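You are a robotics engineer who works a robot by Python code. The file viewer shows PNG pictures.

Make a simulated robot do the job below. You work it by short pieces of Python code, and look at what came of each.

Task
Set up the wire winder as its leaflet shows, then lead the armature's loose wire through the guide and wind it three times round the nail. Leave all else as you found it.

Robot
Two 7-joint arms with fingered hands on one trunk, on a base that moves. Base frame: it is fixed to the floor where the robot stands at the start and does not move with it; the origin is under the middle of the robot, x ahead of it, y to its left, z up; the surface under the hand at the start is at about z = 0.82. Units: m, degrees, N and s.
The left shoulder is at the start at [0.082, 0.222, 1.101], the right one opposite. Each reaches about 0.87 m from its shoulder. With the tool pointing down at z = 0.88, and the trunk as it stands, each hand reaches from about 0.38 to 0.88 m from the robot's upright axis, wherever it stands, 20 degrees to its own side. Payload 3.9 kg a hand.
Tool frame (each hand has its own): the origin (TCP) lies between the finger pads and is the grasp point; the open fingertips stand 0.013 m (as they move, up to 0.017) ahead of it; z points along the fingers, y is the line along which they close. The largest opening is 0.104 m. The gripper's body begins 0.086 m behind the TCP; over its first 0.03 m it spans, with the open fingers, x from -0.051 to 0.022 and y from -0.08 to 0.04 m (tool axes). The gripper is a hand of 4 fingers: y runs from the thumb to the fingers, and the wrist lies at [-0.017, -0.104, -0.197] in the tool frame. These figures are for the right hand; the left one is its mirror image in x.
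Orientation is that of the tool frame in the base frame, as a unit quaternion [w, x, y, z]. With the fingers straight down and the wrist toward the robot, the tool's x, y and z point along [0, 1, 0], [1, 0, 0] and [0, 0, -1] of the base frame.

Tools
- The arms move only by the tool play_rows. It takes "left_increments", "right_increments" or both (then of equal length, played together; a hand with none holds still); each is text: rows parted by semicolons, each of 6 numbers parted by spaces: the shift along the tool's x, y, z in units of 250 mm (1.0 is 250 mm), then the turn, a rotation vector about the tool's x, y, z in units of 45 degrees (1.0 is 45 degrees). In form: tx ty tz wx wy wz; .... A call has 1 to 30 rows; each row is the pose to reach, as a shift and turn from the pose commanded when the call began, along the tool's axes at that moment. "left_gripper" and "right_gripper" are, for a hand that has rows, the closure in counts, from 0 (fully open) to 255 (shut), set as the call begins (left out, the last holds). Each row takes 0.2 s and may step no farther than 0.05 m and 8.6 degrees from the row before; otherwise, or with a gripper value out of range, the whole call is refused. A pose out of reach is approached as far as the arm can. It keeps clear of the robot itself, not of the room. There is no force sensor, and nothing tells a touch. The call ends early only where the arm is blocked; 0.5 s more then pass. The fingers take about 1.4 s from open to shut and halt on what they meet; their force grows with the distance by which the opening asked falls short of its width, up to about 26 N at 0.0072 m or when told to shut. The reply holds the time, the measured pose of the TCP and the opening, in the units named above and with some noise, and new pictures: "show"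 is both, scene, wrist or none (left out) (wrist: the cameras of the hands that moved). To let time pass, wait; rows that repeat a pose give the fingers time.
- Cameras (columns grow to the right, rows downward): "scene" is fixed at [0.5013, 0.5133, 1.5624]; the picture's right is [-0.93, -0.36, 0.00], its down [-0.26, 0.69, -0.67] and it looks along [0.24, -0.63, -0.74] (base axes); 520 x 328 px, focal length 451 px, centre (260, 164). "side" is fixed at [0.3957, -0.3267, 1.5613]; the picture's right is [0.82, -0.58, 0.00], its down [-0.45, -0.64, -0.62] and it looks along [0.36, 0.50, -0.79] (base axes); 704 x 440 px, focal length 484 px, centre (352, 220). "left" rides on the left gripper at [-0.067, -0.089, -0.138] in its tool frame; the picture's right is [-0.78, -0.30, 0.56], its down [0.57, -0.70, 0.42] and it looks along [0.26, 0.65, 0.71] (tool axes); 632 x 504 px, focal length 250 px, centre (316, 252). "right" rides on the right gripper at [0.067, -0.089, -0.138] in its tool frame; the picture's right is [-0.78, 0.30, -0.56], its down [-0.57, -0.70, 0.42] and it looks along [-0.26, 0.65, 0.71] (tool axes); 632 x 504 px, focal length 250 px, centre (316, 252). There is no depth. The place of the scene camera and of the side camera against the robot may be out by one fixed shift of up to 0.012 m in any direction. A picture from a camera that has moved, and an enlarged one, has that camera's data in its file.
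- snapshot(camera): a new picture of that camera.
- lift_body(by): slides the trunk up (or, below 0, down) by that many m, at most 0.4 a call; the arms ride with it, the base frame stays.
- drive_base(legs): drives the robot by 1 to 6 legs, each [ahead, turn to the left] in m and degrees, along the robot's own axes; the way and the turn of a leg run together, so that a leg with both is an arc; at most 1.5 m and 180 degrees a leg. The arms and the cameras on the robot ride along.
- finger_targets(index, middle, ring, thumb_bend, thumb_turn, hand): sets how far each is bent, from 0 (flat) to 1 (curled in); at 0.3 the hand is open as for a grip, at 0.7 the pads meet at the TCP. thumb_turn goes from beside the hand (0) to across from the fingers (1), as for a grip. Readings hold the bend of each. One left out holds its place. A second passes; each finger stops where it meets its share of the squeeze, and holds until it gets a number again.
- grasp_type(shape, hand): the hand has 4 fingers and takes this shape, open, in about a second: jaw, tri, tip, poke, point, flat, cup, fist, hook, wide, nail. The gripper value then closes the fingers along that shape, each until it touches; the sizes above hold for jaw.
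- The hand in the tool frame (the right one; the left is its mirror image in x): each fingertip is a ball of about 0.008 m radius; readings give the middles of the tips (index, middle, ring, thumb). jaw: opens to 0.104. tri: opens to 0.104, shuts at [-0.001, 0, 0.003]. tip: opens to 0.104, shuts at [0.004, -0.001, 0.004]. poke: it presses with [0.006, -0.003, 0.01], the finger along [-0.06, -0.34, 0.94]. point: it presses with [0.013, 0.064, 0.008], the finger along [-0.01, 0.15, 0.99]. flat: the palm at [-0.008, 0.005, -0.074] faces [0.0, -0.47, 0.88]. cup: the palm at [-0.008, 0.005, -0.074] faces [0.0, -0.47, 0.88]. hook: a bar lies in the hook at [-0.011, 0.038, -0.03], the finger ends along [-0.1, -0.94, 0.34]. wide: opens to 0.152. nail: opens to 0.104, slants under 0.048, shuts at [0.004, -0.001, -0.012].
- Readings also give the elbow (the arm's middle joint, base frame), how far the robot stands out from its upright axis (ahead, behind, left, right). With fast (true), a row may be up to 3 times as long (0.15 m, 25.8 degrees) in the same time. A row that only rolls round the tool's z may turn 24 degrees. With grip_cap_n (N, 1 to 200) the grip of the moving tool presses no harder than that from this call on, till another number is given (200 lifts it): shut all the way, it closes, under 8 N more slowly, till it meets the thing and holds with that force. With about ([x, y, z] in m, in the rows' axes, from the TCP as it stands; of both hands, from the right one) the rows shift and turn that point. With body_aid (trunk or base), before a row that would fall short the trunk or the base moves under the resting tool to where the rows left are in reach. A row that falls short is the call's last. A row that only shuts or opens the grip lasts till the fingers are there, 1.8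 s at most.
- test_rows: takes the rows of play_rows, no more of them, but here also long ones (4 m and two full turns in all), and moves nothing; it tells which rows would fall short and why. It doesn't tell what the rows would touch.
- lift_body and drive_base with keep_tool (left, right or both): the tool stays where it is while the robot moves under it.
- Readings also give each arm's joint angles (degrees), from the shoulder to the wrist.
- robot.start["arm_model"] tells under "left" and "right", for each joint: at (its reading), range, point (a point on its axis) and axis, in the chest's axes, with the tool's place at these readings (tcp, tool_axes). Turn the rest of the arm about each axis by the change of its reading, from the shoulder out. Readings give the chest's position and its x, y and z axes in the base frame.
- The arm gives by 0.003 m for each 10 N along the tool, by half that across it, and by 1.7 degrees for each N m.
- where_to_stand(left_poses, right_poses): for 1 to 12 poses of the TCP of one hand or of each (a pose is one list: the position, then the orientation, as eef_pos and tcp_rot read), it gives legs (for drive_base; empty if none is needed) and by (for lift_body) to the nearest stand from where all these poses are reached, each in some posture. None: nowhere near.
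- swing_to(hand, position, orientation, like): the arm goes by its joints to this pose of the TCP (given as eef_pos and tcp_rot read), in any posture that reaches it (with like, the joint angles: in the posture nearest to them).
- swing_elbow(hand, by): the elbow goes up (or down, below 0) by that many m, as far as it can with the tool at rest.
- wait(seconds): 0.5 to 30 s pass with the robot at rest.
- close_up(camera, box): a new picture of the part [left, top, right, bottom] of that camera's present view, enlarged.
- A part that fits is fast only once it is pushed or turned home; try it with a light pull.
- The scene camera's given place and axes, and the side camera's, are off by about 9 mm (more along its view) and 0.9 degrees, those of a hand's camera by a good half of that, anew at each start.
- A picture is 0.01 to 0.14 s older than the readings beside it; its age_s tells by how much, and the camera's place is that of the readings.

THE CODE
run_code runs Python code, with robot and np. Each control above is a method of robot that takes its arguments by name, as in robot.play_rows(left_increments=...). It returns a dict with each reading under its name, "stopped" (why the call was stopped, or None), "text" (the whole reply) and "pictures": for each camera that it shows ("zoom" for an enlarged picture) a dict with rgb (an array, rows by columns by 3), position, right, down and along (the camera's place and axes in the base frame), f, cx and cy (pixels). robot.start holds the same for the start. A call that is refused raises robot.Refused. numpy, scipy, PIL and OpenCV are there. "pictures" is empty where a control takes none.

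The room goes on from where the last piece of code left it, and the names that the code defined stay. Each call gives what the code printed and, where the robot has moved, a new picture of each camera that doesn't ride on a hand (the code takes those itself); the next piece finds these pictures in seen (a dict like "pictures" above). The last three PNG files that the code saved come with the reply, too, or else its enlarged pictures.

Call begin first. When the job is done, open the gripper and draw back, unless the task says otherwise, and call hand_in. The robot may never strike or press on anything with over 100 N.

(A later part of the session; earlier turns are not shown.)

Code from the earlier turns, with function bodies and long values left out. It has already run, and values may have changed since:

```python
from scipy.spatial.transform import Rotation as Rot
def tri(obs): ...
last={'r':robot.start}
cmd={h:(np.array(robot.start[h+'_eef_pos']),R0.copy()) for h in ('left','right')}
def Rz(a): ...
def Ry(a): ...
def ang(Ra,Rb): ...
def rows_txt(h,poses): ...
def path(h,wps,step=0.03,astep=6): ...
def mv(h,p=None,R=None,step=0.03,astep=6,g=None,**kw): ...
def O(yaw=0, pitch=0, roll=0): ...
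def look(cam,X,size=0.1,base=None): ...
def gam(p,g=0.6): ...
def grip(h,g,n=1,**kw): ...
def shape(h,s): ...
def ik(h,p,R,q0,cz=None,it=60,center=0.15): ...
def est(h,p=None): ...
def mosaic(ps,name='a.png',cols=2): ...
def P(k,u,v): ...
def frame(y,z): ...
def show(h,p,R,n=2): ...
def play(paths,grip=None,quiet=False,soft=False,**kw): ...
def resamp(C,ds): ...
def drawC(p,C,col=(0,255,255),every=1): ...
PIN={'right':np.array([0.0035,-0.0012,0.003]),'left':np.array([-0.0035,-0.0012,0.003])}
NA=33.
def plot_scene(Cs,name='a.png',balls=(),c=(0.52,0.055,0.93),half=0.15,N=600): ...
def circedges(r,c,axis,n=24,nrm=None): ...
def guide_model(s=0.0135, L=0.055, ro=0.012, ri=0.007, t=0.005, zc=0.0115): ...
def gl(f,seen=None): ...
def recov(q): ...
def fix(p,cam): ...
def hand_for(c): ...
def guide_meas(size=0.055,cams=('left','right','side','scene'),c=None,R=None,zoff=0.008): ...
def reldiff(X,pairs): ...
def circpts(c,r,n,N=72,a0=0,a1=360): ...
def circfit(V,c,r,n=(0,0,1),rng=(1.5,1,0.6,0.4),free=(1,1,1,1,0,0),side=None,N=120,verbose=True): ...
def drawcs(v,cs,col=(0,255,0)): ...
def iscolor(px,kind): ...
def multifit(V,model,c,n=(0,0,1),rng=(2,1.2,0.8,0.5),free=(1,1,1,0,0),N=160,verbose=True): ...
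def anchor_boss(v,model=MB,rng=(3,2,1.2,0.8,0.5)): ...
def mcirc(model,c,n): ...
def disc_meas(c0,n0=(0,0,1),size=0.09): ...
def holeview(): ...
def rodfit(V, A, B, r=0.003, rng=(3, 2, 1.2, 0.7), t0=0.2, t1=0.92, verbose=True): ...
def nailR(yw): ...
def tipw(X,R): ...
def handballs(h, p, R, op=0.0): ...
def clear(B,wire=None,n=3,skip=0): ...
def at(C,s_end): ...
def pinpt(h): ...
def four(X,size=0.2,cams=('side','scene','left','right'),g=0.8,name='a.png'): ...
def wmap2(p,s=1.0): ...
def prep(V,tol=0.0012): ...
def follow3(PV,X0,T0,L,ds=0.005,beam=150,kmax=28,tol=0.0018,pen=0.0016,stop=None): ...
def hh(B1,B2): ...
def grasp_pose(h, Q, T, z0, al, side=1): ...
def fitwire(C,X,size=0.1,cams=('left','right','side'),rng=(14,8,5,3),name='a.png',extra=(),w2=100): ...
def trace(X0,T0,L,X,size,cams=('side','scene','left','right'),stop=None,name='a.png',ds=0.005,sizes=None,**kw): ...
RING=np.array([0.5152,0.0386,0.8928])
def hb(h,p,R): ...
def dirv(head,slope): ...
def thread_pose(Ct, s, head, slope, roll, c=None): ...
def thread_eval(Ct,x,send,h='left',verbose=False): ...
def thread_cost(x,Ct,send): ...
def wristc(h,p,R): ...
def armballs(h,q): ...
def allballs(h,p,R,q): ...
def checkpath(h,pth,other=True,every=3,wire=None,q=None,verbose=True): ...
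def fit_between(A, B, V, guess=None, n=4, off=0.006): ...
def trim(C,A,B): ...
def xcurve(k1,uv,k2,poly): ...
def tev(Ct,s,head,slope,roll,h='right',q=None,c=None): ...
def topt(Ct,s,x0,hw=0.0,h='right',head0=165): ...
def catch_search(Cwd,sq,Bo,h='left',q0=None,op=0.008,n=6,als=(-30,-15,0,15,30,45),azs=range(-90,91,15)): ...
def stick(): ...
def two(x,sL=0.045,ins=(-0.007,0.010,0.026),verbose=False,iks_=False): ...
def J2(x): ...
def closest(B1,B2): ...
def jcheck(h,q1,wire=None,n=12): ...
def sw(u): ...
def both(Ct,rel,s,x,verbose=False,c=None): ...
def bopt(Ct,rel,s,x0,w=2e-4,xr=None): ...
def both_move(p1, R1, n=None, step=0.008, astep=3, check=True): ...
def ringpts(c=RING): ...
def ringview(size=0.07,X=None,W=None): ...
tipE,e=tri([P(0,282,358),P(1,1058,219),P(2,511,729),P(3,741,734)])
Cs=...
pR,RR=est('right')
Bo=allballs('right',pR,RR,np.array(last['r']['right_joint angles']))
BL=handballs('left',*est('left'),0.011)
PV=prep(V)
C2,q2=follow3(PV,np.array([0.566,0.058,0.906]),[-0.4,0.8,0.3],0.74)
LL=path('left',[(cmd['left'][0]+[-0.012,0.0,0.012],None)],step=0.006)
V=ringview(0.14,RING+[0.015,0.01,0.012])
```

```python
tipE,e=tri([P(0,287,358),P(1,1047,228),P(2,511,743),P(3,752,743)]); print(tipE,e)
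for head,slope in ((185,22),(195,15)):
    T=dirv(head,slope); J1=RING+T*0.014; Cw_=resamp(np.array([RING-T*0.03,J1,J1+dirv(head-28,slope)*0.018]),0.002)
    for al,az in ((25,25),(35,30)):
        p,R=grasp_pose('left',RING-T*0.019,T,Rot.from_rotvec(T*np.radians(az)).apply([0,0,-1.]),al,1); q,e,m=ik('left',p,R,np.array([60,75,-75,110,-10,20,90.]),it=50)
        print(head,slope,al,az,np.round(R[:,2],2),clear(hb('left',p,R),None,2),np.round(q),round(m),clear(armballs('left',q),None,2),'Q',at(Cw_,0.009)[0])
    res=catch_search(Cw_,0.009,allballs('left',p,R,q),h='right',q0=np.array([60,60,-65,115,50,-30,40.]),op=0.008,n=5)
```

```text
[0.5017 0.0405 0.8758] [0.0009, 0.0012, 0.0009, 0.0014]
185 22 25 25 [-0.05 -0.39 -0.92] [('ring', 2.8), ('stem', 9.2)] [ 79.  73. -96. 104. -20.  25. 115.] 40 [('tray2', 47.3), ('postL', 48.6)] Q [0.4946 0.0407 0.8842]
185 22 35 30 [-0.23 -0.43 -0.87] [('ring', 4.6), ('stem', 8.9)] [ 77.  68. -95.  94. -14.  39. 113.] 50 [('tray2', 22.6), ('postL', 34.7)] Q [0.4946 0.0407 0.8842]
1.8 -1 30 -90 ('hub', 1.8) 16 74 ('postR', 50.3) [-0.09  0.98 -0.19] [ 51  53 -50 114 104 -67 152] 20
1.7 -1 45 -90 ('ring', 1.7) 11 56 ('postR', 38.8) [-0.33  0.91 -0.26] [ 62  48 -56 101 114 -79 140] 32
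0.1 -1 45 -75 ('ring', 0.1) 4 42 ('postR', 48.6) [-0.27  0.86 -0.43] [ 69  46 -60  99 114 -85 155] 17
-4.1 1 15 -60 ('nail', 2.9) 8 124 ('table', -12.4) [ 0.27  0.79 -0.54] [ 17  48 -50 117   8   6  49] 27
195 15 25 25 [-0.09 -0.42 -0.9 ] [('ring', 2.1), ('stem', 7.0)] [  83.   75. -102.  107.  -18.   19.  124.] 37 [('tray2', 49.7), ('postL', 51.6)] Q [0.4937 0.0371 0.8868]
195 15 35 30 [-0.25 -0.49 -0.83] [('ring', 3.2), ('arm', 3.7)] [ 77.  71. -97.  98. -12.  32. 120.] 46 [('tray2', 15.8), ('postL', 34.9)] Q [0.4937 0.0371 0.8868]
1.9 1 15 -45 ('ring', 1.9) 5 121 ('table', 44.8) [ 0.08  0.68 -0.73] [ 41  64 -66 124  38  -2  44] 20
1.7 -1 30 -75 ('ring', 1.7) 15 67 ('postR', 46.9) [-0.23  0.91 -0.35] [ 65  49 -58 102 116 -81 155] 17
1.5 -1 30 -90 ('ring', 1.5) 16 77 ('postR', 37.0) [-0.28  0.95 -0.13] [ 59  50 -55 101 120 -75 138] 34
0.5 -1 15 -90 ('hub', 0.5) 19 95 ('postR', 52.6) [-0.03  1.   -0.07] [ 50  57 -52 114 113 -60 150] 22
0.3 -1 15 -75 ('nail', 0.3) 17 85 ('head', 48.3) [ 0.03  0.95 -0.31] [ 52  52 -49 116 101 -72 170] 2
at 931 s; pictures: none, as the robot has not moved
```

```python
sidep=[(287,358),(331,328),(352,298),(378,243),(405,180),(422,120)]
rightp=[(752,743),(812,738),(870,718),(940,680),(1010,643),(1080,607),(1133,580)]
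pts=[]
for uv in [(460,692),(410,654),(374,633),(280,585),(192,541)]:
    X,b=xcurve(2,uv,0,sidep); X2,b2=xcurve(2,uv,3,rightp); print(np.round(X,4),np.round(b,4),np.round(X2,4),np.round(b2,4)); pts.append((X+X2)/2)
for uv in [(990,105),(965,58)]:
    X,b=xcurve(1,uv,0,sidep); X2,b2=xcurve(1,uv,3,rightp); print(np.round(X,4),np.round(b,4),np.round(X2,4),np.round(b2,4))
for uv in [(405,180),(422,120)]:
    X2,b2=xcurve(0,uv,3,rightp); print(np.round(X2,4),np.round(b2,4)); pts.append(X2)
pR,RR=est('right'); print(np.round(RR,2)); print(np.round((np.array(pts)-pR)@RR,4))
V=four(pR+[0,0,0.035],0.11,name='a.png')
```

```text
[0.5113 0.0351 0.8852] [  0.     322.8396 333.5639] [0.5093 0.0355 0.887 ] [  0.     805.2331 738.5639]
[0.5178 0.0326 0.8956] [  0.     345.2632 307.6241] [0.5158 0.033  0.8971] [  0.     855.1729 723.1128]
[0.522 0.032 0.903] [  0.     357.6692 286.0075] [0.5199 0.0324 0.9045] [  0.     891.0526 706.5714]
[0.5326 0.0319 0.9229] [  0.     385.985  224.3684] [0.53   0.0324 0.9244] [  0.0001 988.9474 654.1278]
[0.542  0.0323 0.9426] [  0.0001 410.0702 162.1053] [0.5401 0.0326 0.9434] [   0.     1086.7744  603.5489]
[0.5277 0.0318 0.9138] [  0.     372.9825 253.614 ] [0.5276 0.0348 0.9179] [  0.     961.5789 668.594 ]
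[0.5378 0.0321 0.9327] [  0.     399.5188 192.7895] [0.5376 0.0352 0.9367] [   0.     1056.3158  619.1805]
[0.5382 0.0282 0.9433] [   0.     1079.4737  607.2707]
[0.5471 0.036  0.9514] [   0.0027 1133.      580.    ]
[[-0.99 -0.03 -0.13]
 [-0.1   0.79  0.6 ]
 [ 0.08  0.61 -0.79]]
[[ 0.039  -0.0415  0.0118]
 [ 0.0336 -0.0375  0.0014]
 [ 0.0301 -0.0336 -0.0053]
 [ 0.0214 -0.0218 -0.0224]
 [ 0.0133 -0.0102 -0.0388]
 [ 0.0166 -0.0133 -0.0412]
 [ 0.0076 -0.0025 -0.044 ]]
at 931 s; pictures: a.png
```

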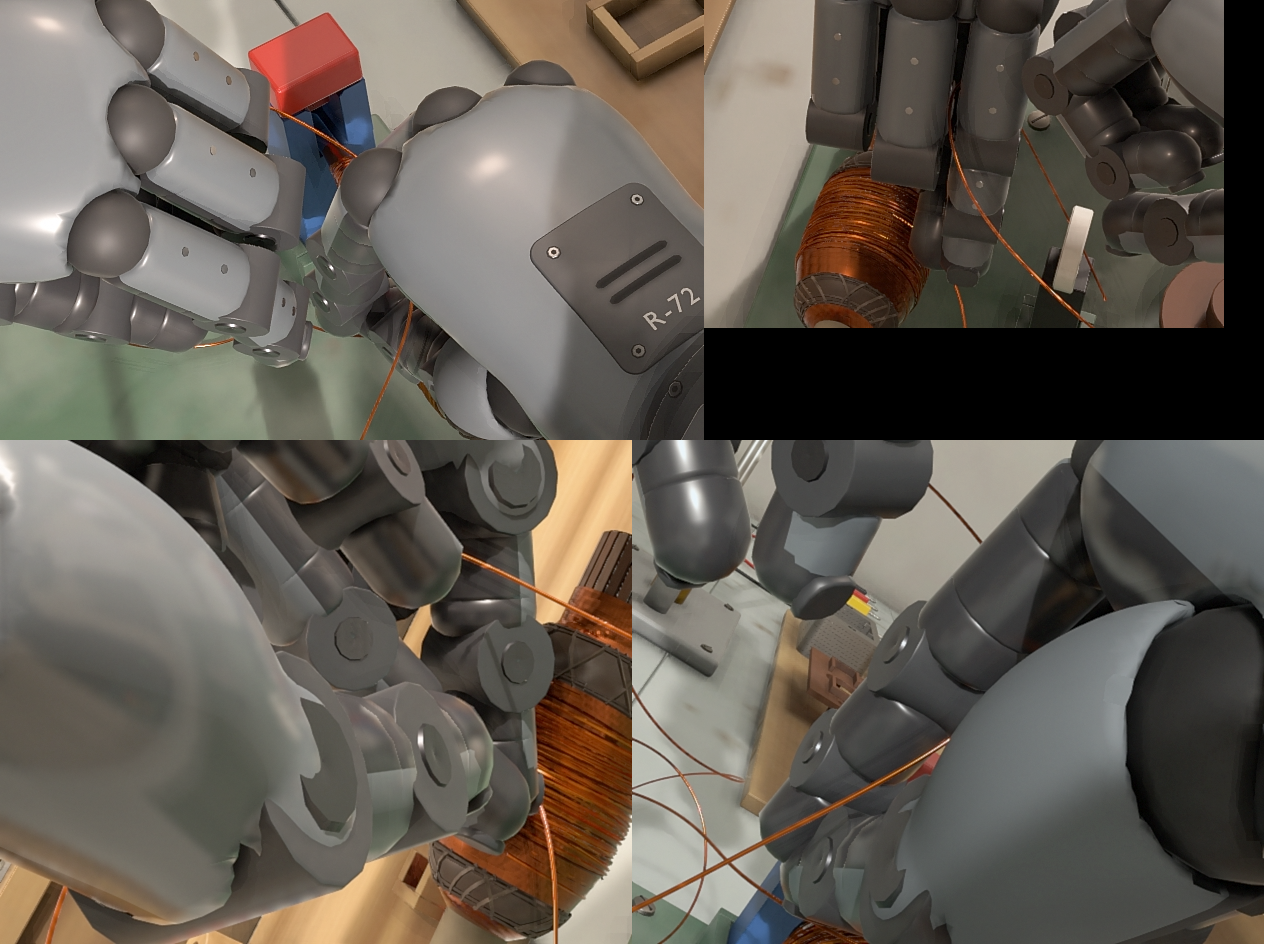

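```python
LL=path('left',[(cmd['left'][0]+[-0.012,0.012,0.045],None)],step=0.012); checkpath('left',LL); print(robot.test_rows(left_increments=rows_txt('left',LL))['text'][:22])
BL=handballs('left',est('left')[0]+[-0.012,0.012,0.045],cmd['left'][1],0.011)
S0=np.array([0.5313,0.0322,0.9236]); Ts=np.array([-0.45,-0.005,-0.893]); Ts/=np.linalg.norm(Ts); Ap=S0-Ts*0.044; print(Ap,(Ap-pR)@RR)
qR=np.array(last['r']['right_joint angles'])
def pencil(Q,T,yaw,at_=(0.001,0.004,-0.042)):
    d=PIN['right']-np.array(at_); d/=np.linalg.norm(d)
    Fw=frame(dirv(yaw,0),T); Ft=frame([0,1,0.],d); R=Fw@Ft.T
    return Q-R@PIN['right'],R
for yaw in (70,90,110):
    p,R=pencil(S0-Ts*0.001,Ts,yaw); q,e,m=ik('right',p,R,qR,it=60); B=handballs('right',p,R,0.009)
    print(yaw,np.round(R[:,2],2),np.round(R[:,1],2),clear(B,None,3),closest(B,BL)[0],np.round(q),round(e,4),round(m),round(ang(R,RR)),clear(armballs('right',q),None,1))
```

```text
left margin -1 other arm 20 [('head', 34.7), ('nail', 43.3), ('ring', 50.1), ('stem', 74.6)] q [116, 91, -124, 144, 10, -36, 84]
every row is in reach

[0.5511 0.0324 0.9629] [ 0.0049  0.0015 -0.0557]
70 [-0.37  0.09 -0.93] [ 0.32  0.95 -0.04] [('ring', 13.1), ('arm', 26.9), ('postR', 34.9)] 32 [ 76.  47. -62.  94. 113. -65.  -7.] 0.0 50 45 [('trunk', 45.7)]
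90 [-0.4   0.11 -0.91] [0.05 0.99 0.1 ] [('ring', 13.9), ('arm', 25.3), ('postR', 27.3)] 30 [ 72.  39. -55.  82. 121. -76. -29.] 0.0 39 36 [('trunk', 37.5)]
110 [-0.43  0.12 -0.89] [-0.22  0.95  0.24] [('ring', 14.7), ('arm', 20.7), ('postR', 22.2)] 22 [ 73.  31. -52.  67. 127. -89. -48.] 0.0 26 34 [('trunk', 25.6)]
at 931 s; pictures: scene, side
```

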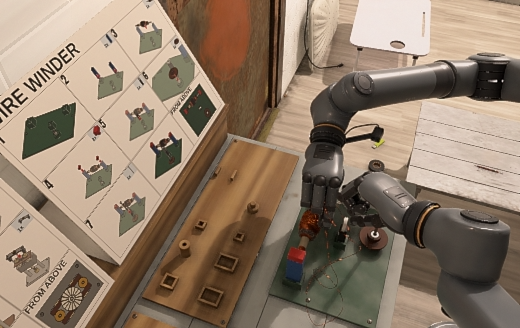

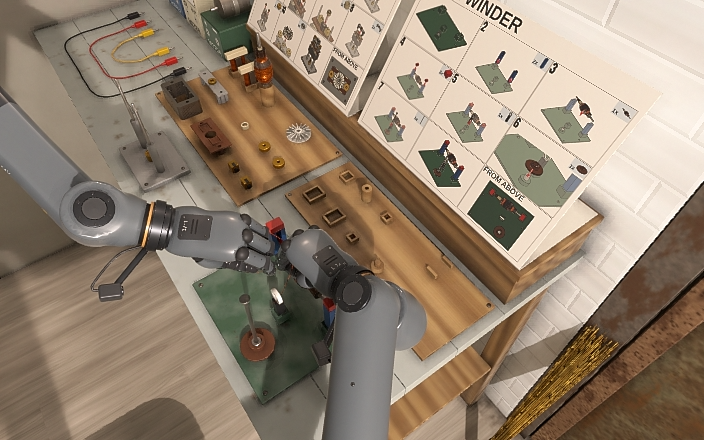

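```python
play({'left':LL}); print(last['r']['left_joint angles'])
pE,RE=pencil(S0-Ts*0.001,Ts,93,at_=(0.003,0.003,-0.042)); a0=(Ap-pR)@RR; a1=(Ap-pE)@RE; rv=Rot.from_matrix(RE@RR.T).as_rotvec(); off=cmd['right'][0]-pR; Roff=cmd['right'][1]@RR.T
pth=[]
for u in np.linspace(0,1,13)[1:]:
    R=Rot.from_rotvec(rv*u).as_matrix()@RR; p=Ap-R@(a0+(a1-a0)*min(1,u*1.3)); pth.append((p+off,Roff@R))
    B=handballs('right',p,R,0.009); 
    if round(u*12)%3==1: print(clear(B,resamp(np.array([S0+Ts*0.03,S0-Ts*0.02]),0.002),3))
play({'right':pth},grip={'right':220}); print(last['r']['right_fingertips'],pinpt('right'))
V=ringview(0.12,S0+Ts*0.008)
```

```text
left pos [0.4959 0.0691 1.0049] err mm [ 0.5 -0.9 -0.4] aerr 0.12 w 0.0113 t 932.6 stop None
[135.3, 84.4, -144.2, 143.9, 0.5, -31.4, 99.5]
[('arm', 3.6), ('wire', 10.7), ('postR', 14.0)]
[('wire', 6.2), ('arm', 8.9), ('ring', 14.8)]
[('wire', 1.6), ('ring', 12.8), ('arm', 14.6)]
[('wire', 2.0), ('ring', 13.5), ('arm', 20.8)]
right pos [0.5385 0.0324 0.9255] err mm [-0.2  3.6 -0.3] aerr 0.28 w 0.015 t 935.5 stop None
[[0.0074, 0.0146, 0.0038], [-0.0105, -0.0051, -0.045], [-0.0299, -0.0079, -0.0541], [-0.0004, -0.016, 0.0027]] [0.5335 0.0313 0.9244]
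at 936 s; pictures: scene, side, a.png
```

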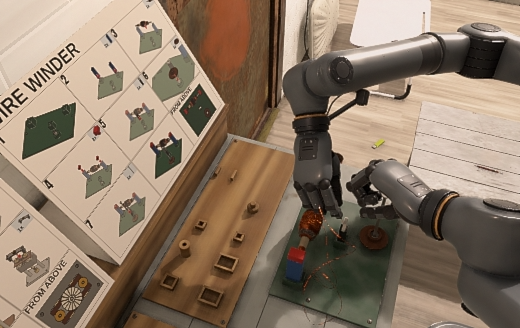

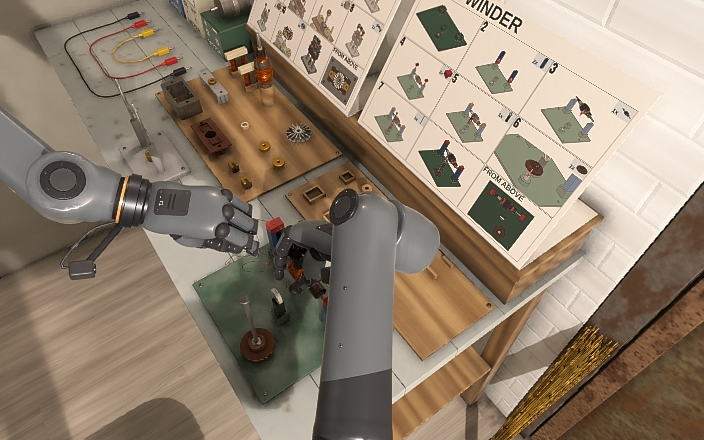

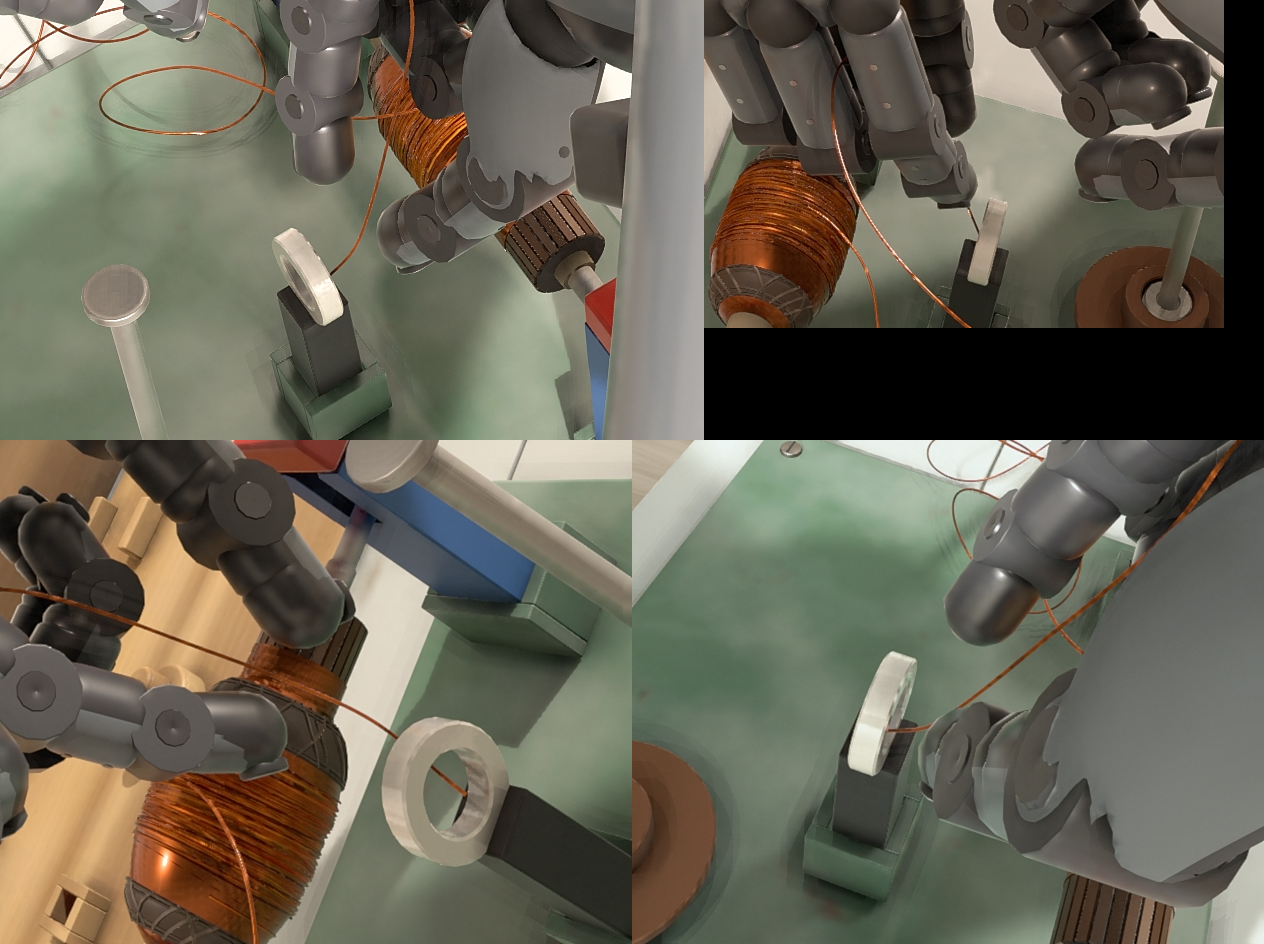

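```python
sidep=[(333,273),(355,250),(372,205),(387,150),(405,80),(413,10)]
rightp=[(888,731),(930,725),(975,695),(1050,635),(1130,567),(1190,505),(1238,440)]
pts=[]
for uv in [(397,738),(340,703),(250,665),(140,622),(40,596)]:
    X,b=xcurve(2,uv,0,sidep); X2,b2=xcurve(2,uv,3,rightp); print(np.round(X,4),np.round(b,4),np.round(X2,4),np.round(b2,4)); pts.append((X+X2)/2)
Q=pinpt('right'); Cs=resamp(np.array(pts),0.0005); j=np.argmin(np.linalg.norm(Cs-Q,axis=1)); d_=Cs[j]-Q; print(Q,d_,d_@est('right')[1])
```

```text
[0.5228 0.0324 0.8994] [  0.     341.8221 263.7769] [0.5224 0.0325 0.8998] [  0.     913.2632 727.391 ]
[0.5289 0.0312 0.9095] [  0.     360.7945 234.6617] [0.5283 0.0313 0.91  ] [  0.0001 945.2256 714.8496]
[0.5367 0.0326 0.9258] [  0.     378.4662 181.2907] [0.5361 0.0327 0.9262] [  0.0001 999.812  675.1504]
[0.5458 0.035  0.9463] [  0.     396.8346 111.7544] [0.5453 0.0352 0.9467] [   0.0001 1075.8647  613.015 ]
[0.5539 0.0396 0.9641] [  0.0001 409.2907  42.4561] [0.5533 0.0397 0.9644] [   0.     1156.1654  539.9624]
[0.5336 0.0313 0.9244] [ 0.0016  0.0011 -0.001 ] [-0.0019  0.001   0.0003]
at 936 s; pictures: none, as the robot has not moved
```

```python
mv('right',cmd['right'][0]+d_,None,quiet=True)
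grip('right',236,grip_cap_n=5); grip('right',255,grip_cap_n=5)
Q=pinpt('right'); pR,RR=est('right'); print(Q,last['r']['right_fingertips'])
nR=RR@Rz(-NA)@np.array([0,1,0.]); print(nR)
for Qf in ([0.531,0.032,0.912],[0.531,0.032,0.900],[0.532,0.032,0.892]):
  for a in (0,-10,-18):
    R=Ry(a)@RR; print(Qf,a,np.round(R[:,2],2),clear(hb('right',np.array(Qf)-R@PIN['right'],R),None,3))
mv('right',cmd['right'][0]+np.array([0.5315,0.032,0.912])-Q,None,step=0.003)
V=ringview(0.10,RING+[0.0,0,0.004])
```

```text
[0.5338 0.0331 0.9232] [[0.0069, 0.0034, 0.0039], [-0.0107, -0.003, -0.0463], [-0.0299, -0.0079, -0.0541], [-0.0009, -0.0044, 0.0039]]
[-0.4888  0.8117  0.3196]
[0.531, 0.032, 0.912] 0 [-0.44  0.09 -0.89] [('ring', 2.8), ('arm', 17.1), ('stem', 21.3)]
[0.531, 0.032, 0.912] -10 [-0.28  0.09 -0.96] [('ring', 2.2), ('arm', 17.2), ('stem', 21.9)]
[0.531, 0.032, 0.912] -18 [-0.14  0.09 -0.99] [('ring', 1.8), ('arm', 17.2), ('stem', 22.1)]
[0.531, 0.032, 0.9] 0 [-0.44  0.09 -0.89] [('ring', -0.1), ('arm', 9.3), ('stem', 10.9)]
[0.531, 0.032, 0.9] -10 [-0.28  0.09 -0.96] [('ring', -0.3), ('stem', 10.9), ('arm', 12.6)]
[0.531, 0.032, 0.9] -18 [-0.14  0.09 -0.99] [('ring', -0.6), ('stem', 10.4), ('arm', 12.5)]
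[0.532, 0.032, 0.892] 0 [-0.44  0.09 -0.89] [('ring', 0.9), ('arm', 1.7), ('stem', 4.4)]
[0.532, 0.032, 0.892] -10 [-0.28  0.09 -0.96] [('ring', 0.7), ('stem', 3.8), ('arm', 9.2)]
[0.532, 0.032, 0.892] -18 [-0.14  0.09 -0.99] [('ring', 0.0), ('stem', 3.3), ('arm', 10.1)]
right pos [0.5388 0.0326 0.9109] err mm [ 0.8  3.9 -2.6] aerr 0.35 w 0.0 t 940.0 stop None
at 941 s; pictures: scene, side, a.png
```

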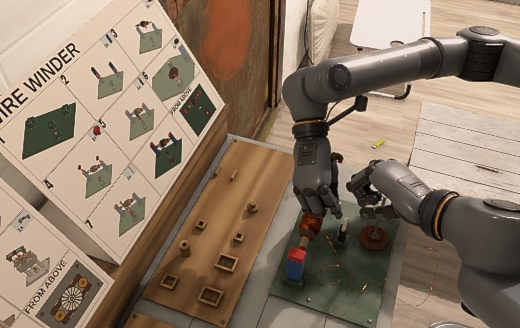

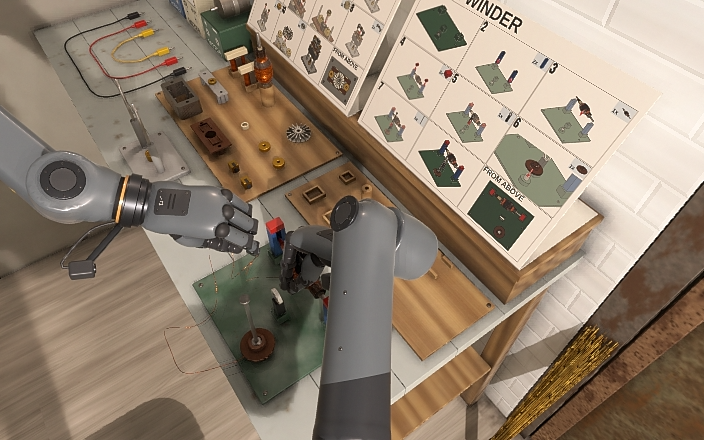

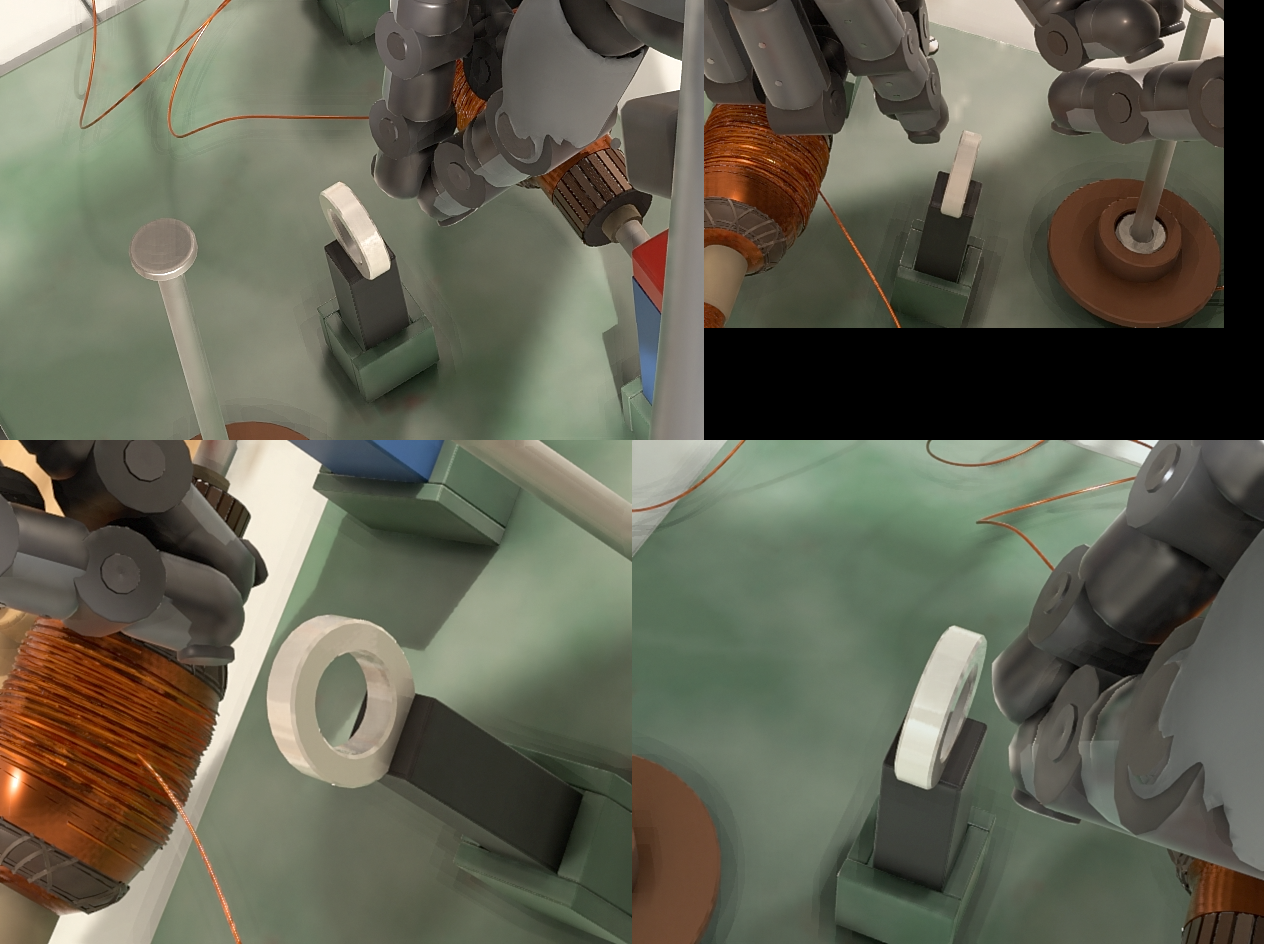

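```python
pth=path('right',[(cmd['right'][0]+[0.008,-0.005,0.06],None),(np.array([0.52,-0.10,1.05]),O(75,10))],step=0.02); checkpath('right',pth); play({'right':pth},grip={'right':200})
V=[look(k,[0.45,0.11,0.87],0.34) for k in ('side','scene','left','right')]; PV=prep(V)
mosaic([gam(v,0.8) for v in V],'a.png',2)
```

```text
right margin 27 other arm 32 [('ring', 17.5), ('arm', 23.6), ('postR', 27.5), ('stem', 37.9)] q [68, 78, -43, 117, 119, -61, -21]
right pos [ 0.519  -0.0954  1.048 ] err mm [-1.   4.6 -2. ] aerr 0.46 w 0.0208 t 946.0 stop None
at 946 s; pictures: scene, side, a.png
```

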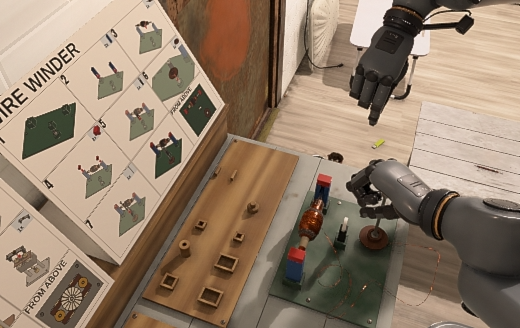

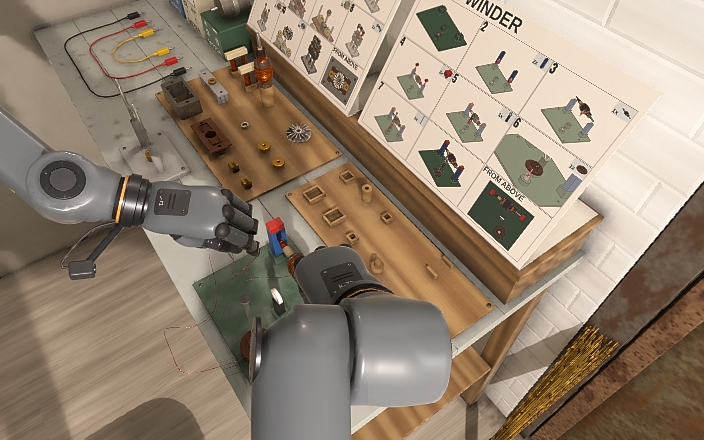

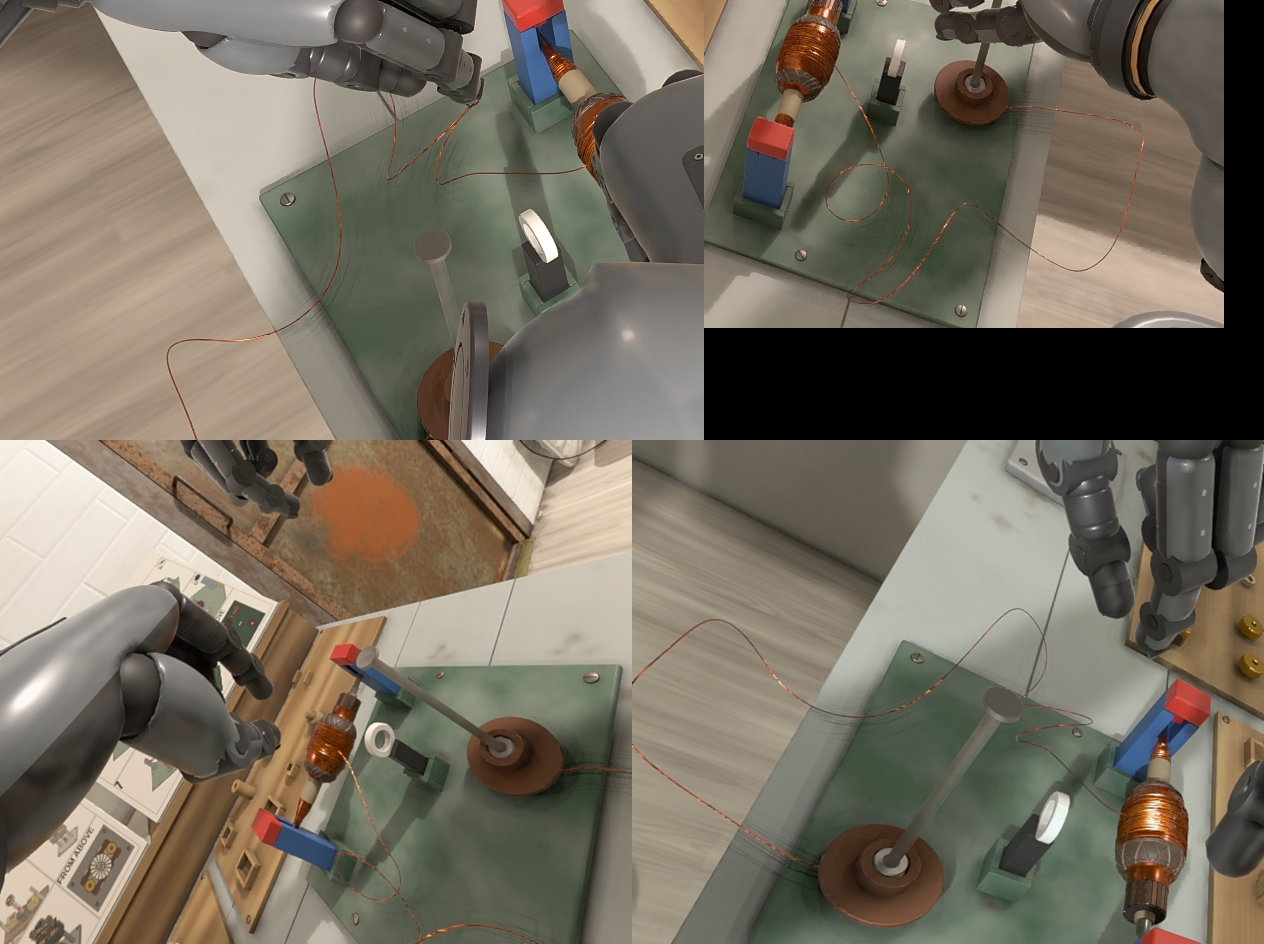

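```python
V=four([0.375,0.06,0.83],0.22); PV=prep(V)
```

```text
at 946 s; pictures: a.png
```

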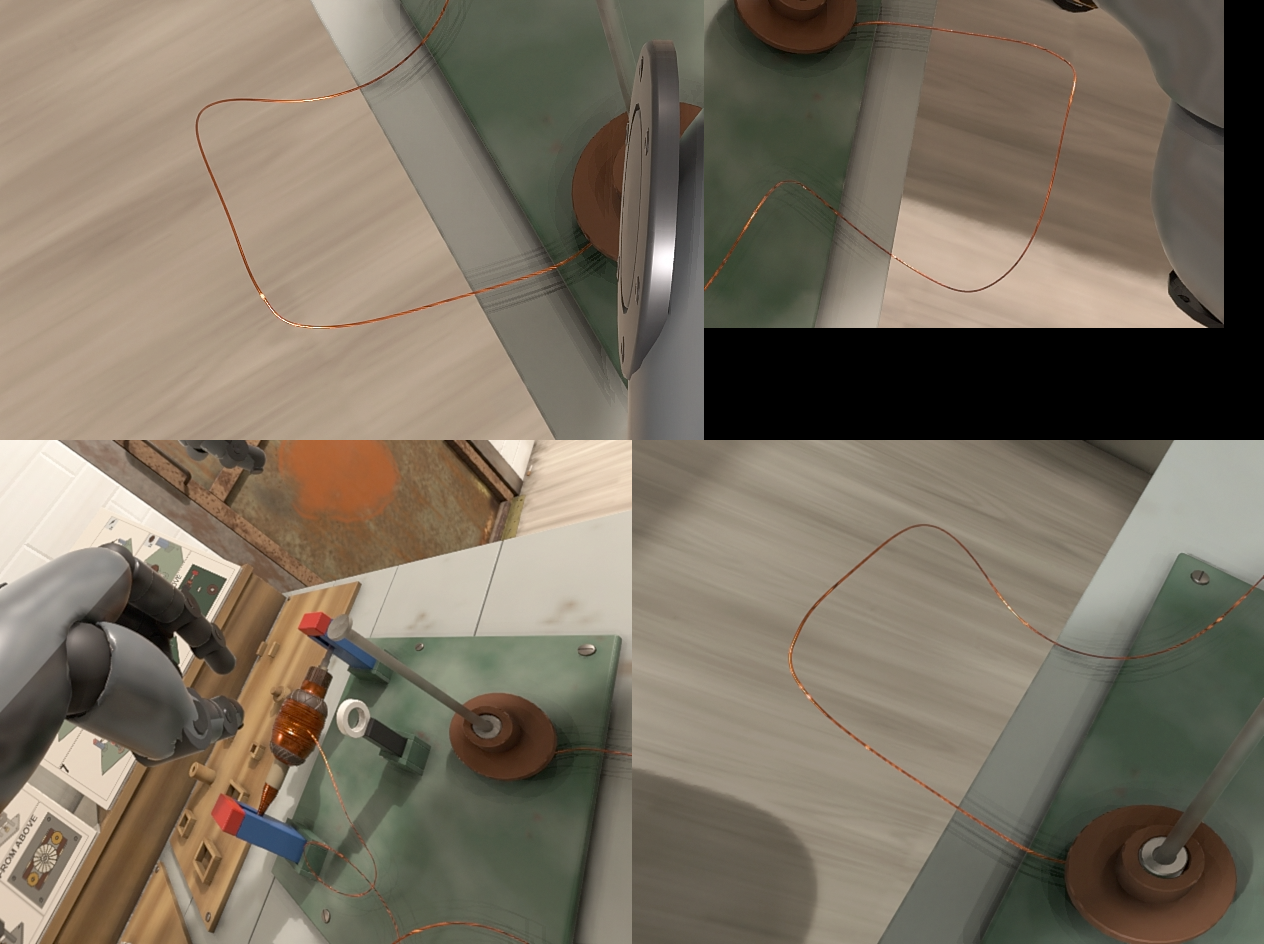

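```python
X0,e=tri([P(0,590,245),P(1,857,24),P(3,1064,862)]); print(X0,e)
sidep=[(590,245),(555,267),(470,294),(400,314),(340,326),(300,324),(275,311),(255,284),(235,230),(215,180),(198,135)]
for uv in [(1020,843),(960,808),(900,768),(850,733),(810,697),(791,660),(805,620)]:
    X,b=xcurve(3,uv,0,sidep); print(np.round(X,4),np.round(b,4))
V2=[look(k,[0.44,0.10,0.85],0.36) for k in ('side','scene','left','right')]; PV=prep(V2)
Cw,qq=follow3(PV,X0,[-1,0.1,0],0.82); print(np.round(Cw[::4],3))
mosaic([drawC(gam(v,0.8),Cw) for v in V2],'a.png',2); plot_scene([Cw[::-1]],'b.png',c=(0.46,0.09,0.9),half=0.19,N=420)
```

```text
[0.4305 0.0089 0.8326] [0.0013, 0.0008, 0.0005]
[0.4166 0.0015 0.8488] [  0.0001 546.2657 269.7744]
[0.3975 0.0076 0.8474] [  0.     480.2256 290.7519]
[0.3145 0.2643 0.4473] [  0.     256.1529 285.5564]
[0.3384 0.0954 0.7312] [  0.     282.7694 315.0401]
[0.3492 0.0289 0.8469] [  0.001  300.5013 324.0251]
[ 0.3638 -0.0219  0.9337] [  0.     342.406  325.5188]
[0.3462 0.0269 0.884 ] [  0.     258.1579 288.2632]
[[0.431 0.009 0.833]
 [0.412 0.006 0.84 ]
 [0.394 0.009 0.848]
 [0.376 0.011 0.855]
 [0.358 0.014 0.863]
 [0.345 0.026 0.87 ]
 [0.346 0.043 0.881]
 [0.349 0.062 0.885]
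 [0.349 0.08  0.878]
 [0.349 0.096 0.865]
 [0.353 0.11  0.851]
 [0.361 0.117 0.835]
 [0.376 0.114 0.821]
 [0.394 0.108 0.82 ]
 [0.412 0.103 0.827]
 [0.427 0.102 0.84 ]
 [0.438 0.107 0.856]
 [0.446 0.117 0.871]
 [0.452 0.131 0.885]
 [0.457 0.146 0.897]
 [0.461 0.164 0.896]
 [0.468 0.181 0.887]
 [0.476 0.196 0.876]
 [0.49  0.202 0.863]
 [0.5   0.197 0.848]
 [0.502 0.185 0.832]
 [0.492 0.168 0.828]
 [0.482 0.152 0.834]
 [0.477 0.137 0.845]
 [0.481 0.126 0.861]
 [0.492 0.119 0.877]
 [0.51  0.12  0.884]
 [0.526 0.129 0.88 ]
 [0.534 0.14  0.865]
 [0.525 0.145 0.85 ]
 [0.507 0.138 0.844]
 [0.497 0.122 0.846]
 [0.499 0.109 0.86 ]
 [0.511 0.098 0.872]
 [0.524 0.084 0.877]
 [0.538 0.07  0.883]
 [0.553 0.058 0.887]]
at 946 s; pictures: a.png, b.png
```

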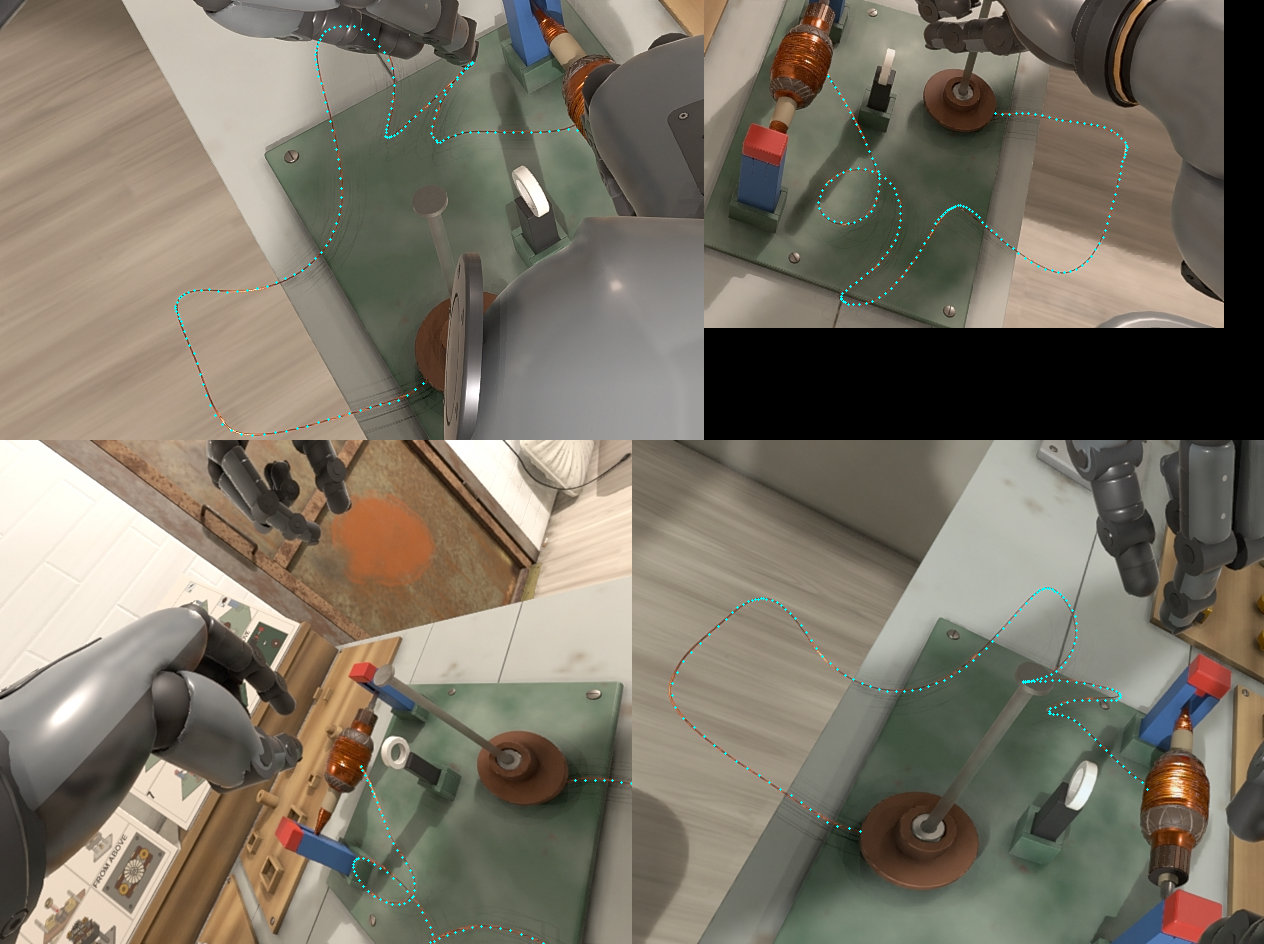

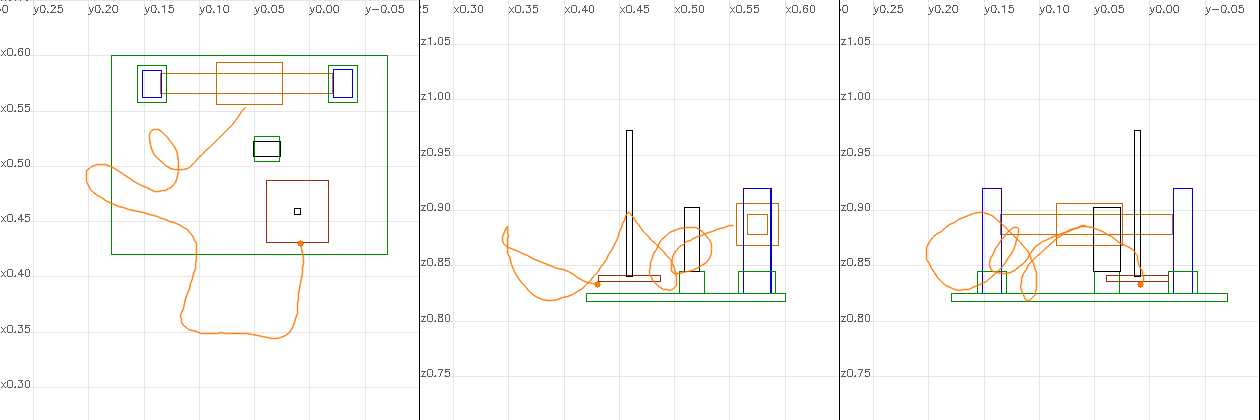

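```python
shape('right','tri')
for g,c in ((200,5),(225,5),(240,5),(255,5),(255,10)):
    grip('right',g,grip_cap_n=c); print(g,c,last['r']['right_fingertips'],last['r']['right_grip_width'])
V=[gam(look(k,cmd['right'][0],0.08),0.8) for k in ('scene','left','right')]; mosaic(V,'a.png',3)
Cw0=np.vstack([Cw[::-1],[0.4345,0.010,0.8305]]); Q,T=at(Cw0,0.068); print(Q,T)
def tri_pose(h,Q,T,z0,al,side=1):
    z0=np.array(z0,float); z0=z0-T*(z0@T); z0/=np.linalg.norm(z0); a=np.radians(al)
    z=np.cos(a)*z0+np.sin(a)*T; t=np.cos(a)*T-np.sin(a)*z0; x=t*side*(1 if h=='right' else -1); R=np.c_[x,np.cross(z,x),z]
    return Q-R@np.array([0,0,0.003]),R
for az in (-90,-60,-30,0,30,60,90):
    p,R=tri_pose('right',Q,T,Rot.from_rotvec(T*np.radians(az)).apply([0,0,-1.]),10); print(az,np.round(R[:,2],2),clear(hb('right',p,R),None,1),show('right',p,R,2))
```

```text
200 5 [[0.0091, 0.02, 0.0035], [-0.0114, 0.0193, 0.0042], [-0.0306, -0.0073, -0.0545], [0.0001, -0.0199, 0.0032]] 0.0236
225 5 [[0.0076, 0.0133, 0.0028], [-0.0112, 0.0129, 0.0034], [-0.03, -0.0065, -0.0556], [-0.0002, -0.013, 0.0022]] 0.0128
240 5 [[0.0081, 0.0105, 0.0038], [-0.0102, 0.0097, 0.0042], [-0.03, -0.0065, -0.0556], [-0.0002, -0.0102, 0.0021]] 0.0059
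255 5 [[0.0077, 0.0038, 0.0042], [-0.01, 0.0039, 0.004], [-0.0295, -0.0069, -0.0547], [-0.0004, -0.0072, 0.0023]] 0.0001
255 10 [[0.0077, 0.0038, 0.0042], [-0.011, 0.0017, 0.0014], [-0.0301, -0.0069, -0.0609], [0.0006, -0.0043, 0.0025]] 0.0001
[0.3729 0.0111 0.8562] [ 0.8918 -0.0836 -0.4447]
-90 [ 0.06 -1.   -0.08] [('table', -6.5)] []
-60 [-0.14 -0.84 -0.52] [('plate', -11.7)] []
-30 [-0.27 -0.47 -0.84] [('table', 33.4)] [([131, -9, -119, 84, 144, -106, 160], 9), ([123, -5, -127, 69, -48, 112, -35], 3)]
0 [-0.28  0.03 -0.96] [('head', 18.8)] [([109, 23, -107, 86, -59, 100, -18], 15), ([132, 14, -116, 101, 146, -83, 166], 6)]
30 [-0.18  0.51 -0.84] [('head', 4.7)] [([79, 45, -78, 103, -76, 94, -8], 21), ([76, 46, -70, 124, 106, -95, -167], 4)]
60 [ 0.02  0.86 -0.52] [('table', 28.4)] [([43, 53, -47, 116, -88, 83, -10], 27), ([128, 54, -125, 133, 147, -29, 159], 10)]
90 [ 0.25  0.97 -0.08] [('table', 26.1)] [([10, 53, -31, 122, -87, 62, -24], 21), ([101, 75, -117, 141, 144, -10, 144], 2)]
at 953 s; pictures: scene, side, a.png
```

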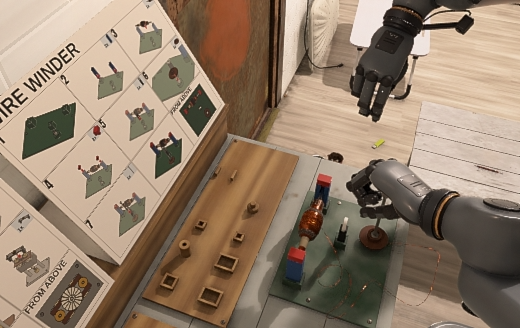

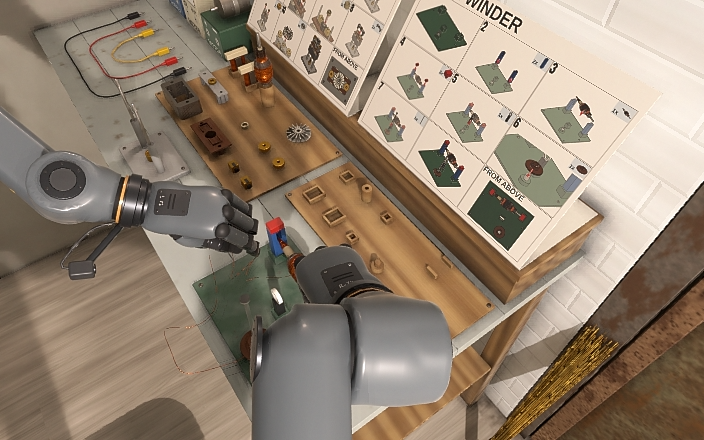

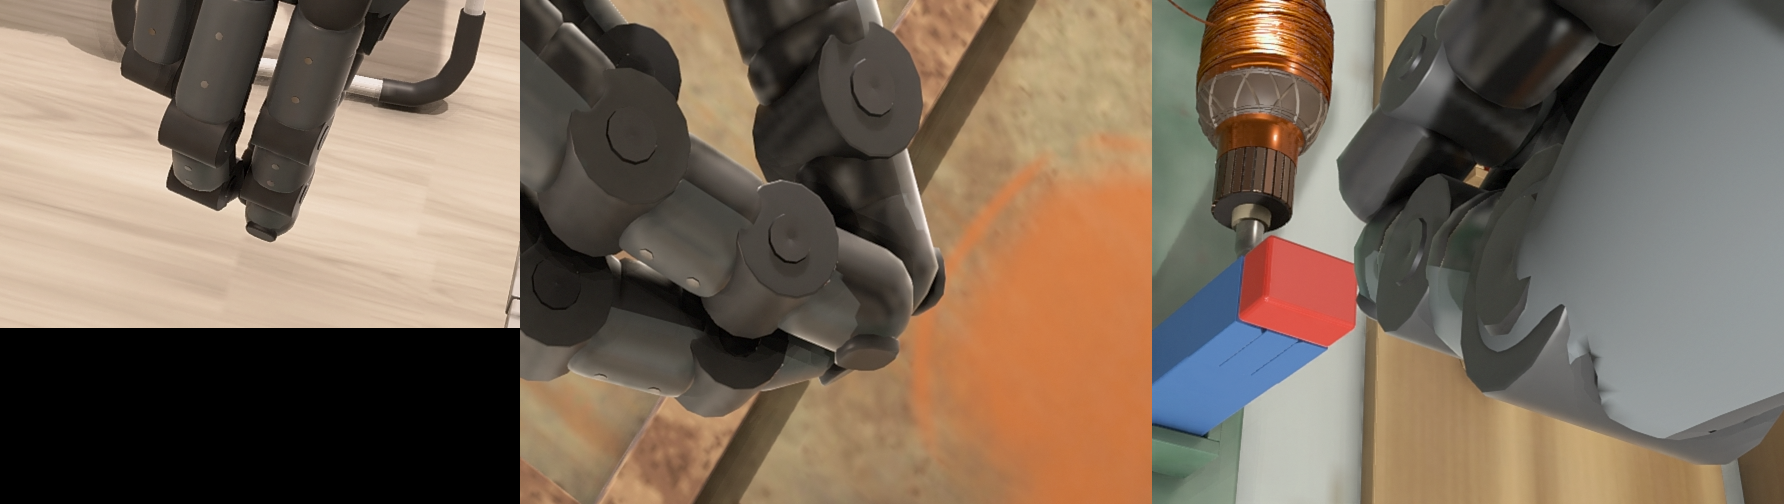

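```python
grip('right',200,grip_cap_n=5)
# tri hand model for the right hand
def handballs3(h,p,R,op=0.0):
    B=handballs(h,p,R,op); X=resamp(np.array([(-0.011,0.006+op,0.004),(-0.011,0.017+op*0.9,-0.007),(-0.011,0.031+op*0.65,-0.032),(-0.011,0.028,-0.075)]),0.006)
    if h=='left': X=X*[-1,1,1]
    return np.vstack([B,np.c_[p+X@R.T,np.full(len(X),0.0095)]])
pLo,RLo=np.array([0.46,0.21,1.04]),O(-65,25)
S=show('left',pLo,RLo,4); print(S)
q1,e,m=ik('left',pLo,RLo,np.array([50,85,-55,125,0,10,40.]),it=60); print(np.round(q1),m); jcheck('left',q1,Cw)
```

```text
[([6, 74, 10, 111, -57, 64, 133], 32), ([-24, 102, 22, 114, -22, 47, 109], 29), ([4, 72, 22, 130, 118, -65, -25], 14)]
[ 56. 117. -65. 123.  -7.  43.  95.] 21.464885600261056
other 91 [('head', 38.0), ('nail', 47.1), ('trunk', 62.6), ('ring', 87.8), ('rods', 89.4)]
at 954 s; pictures: scene, side
```

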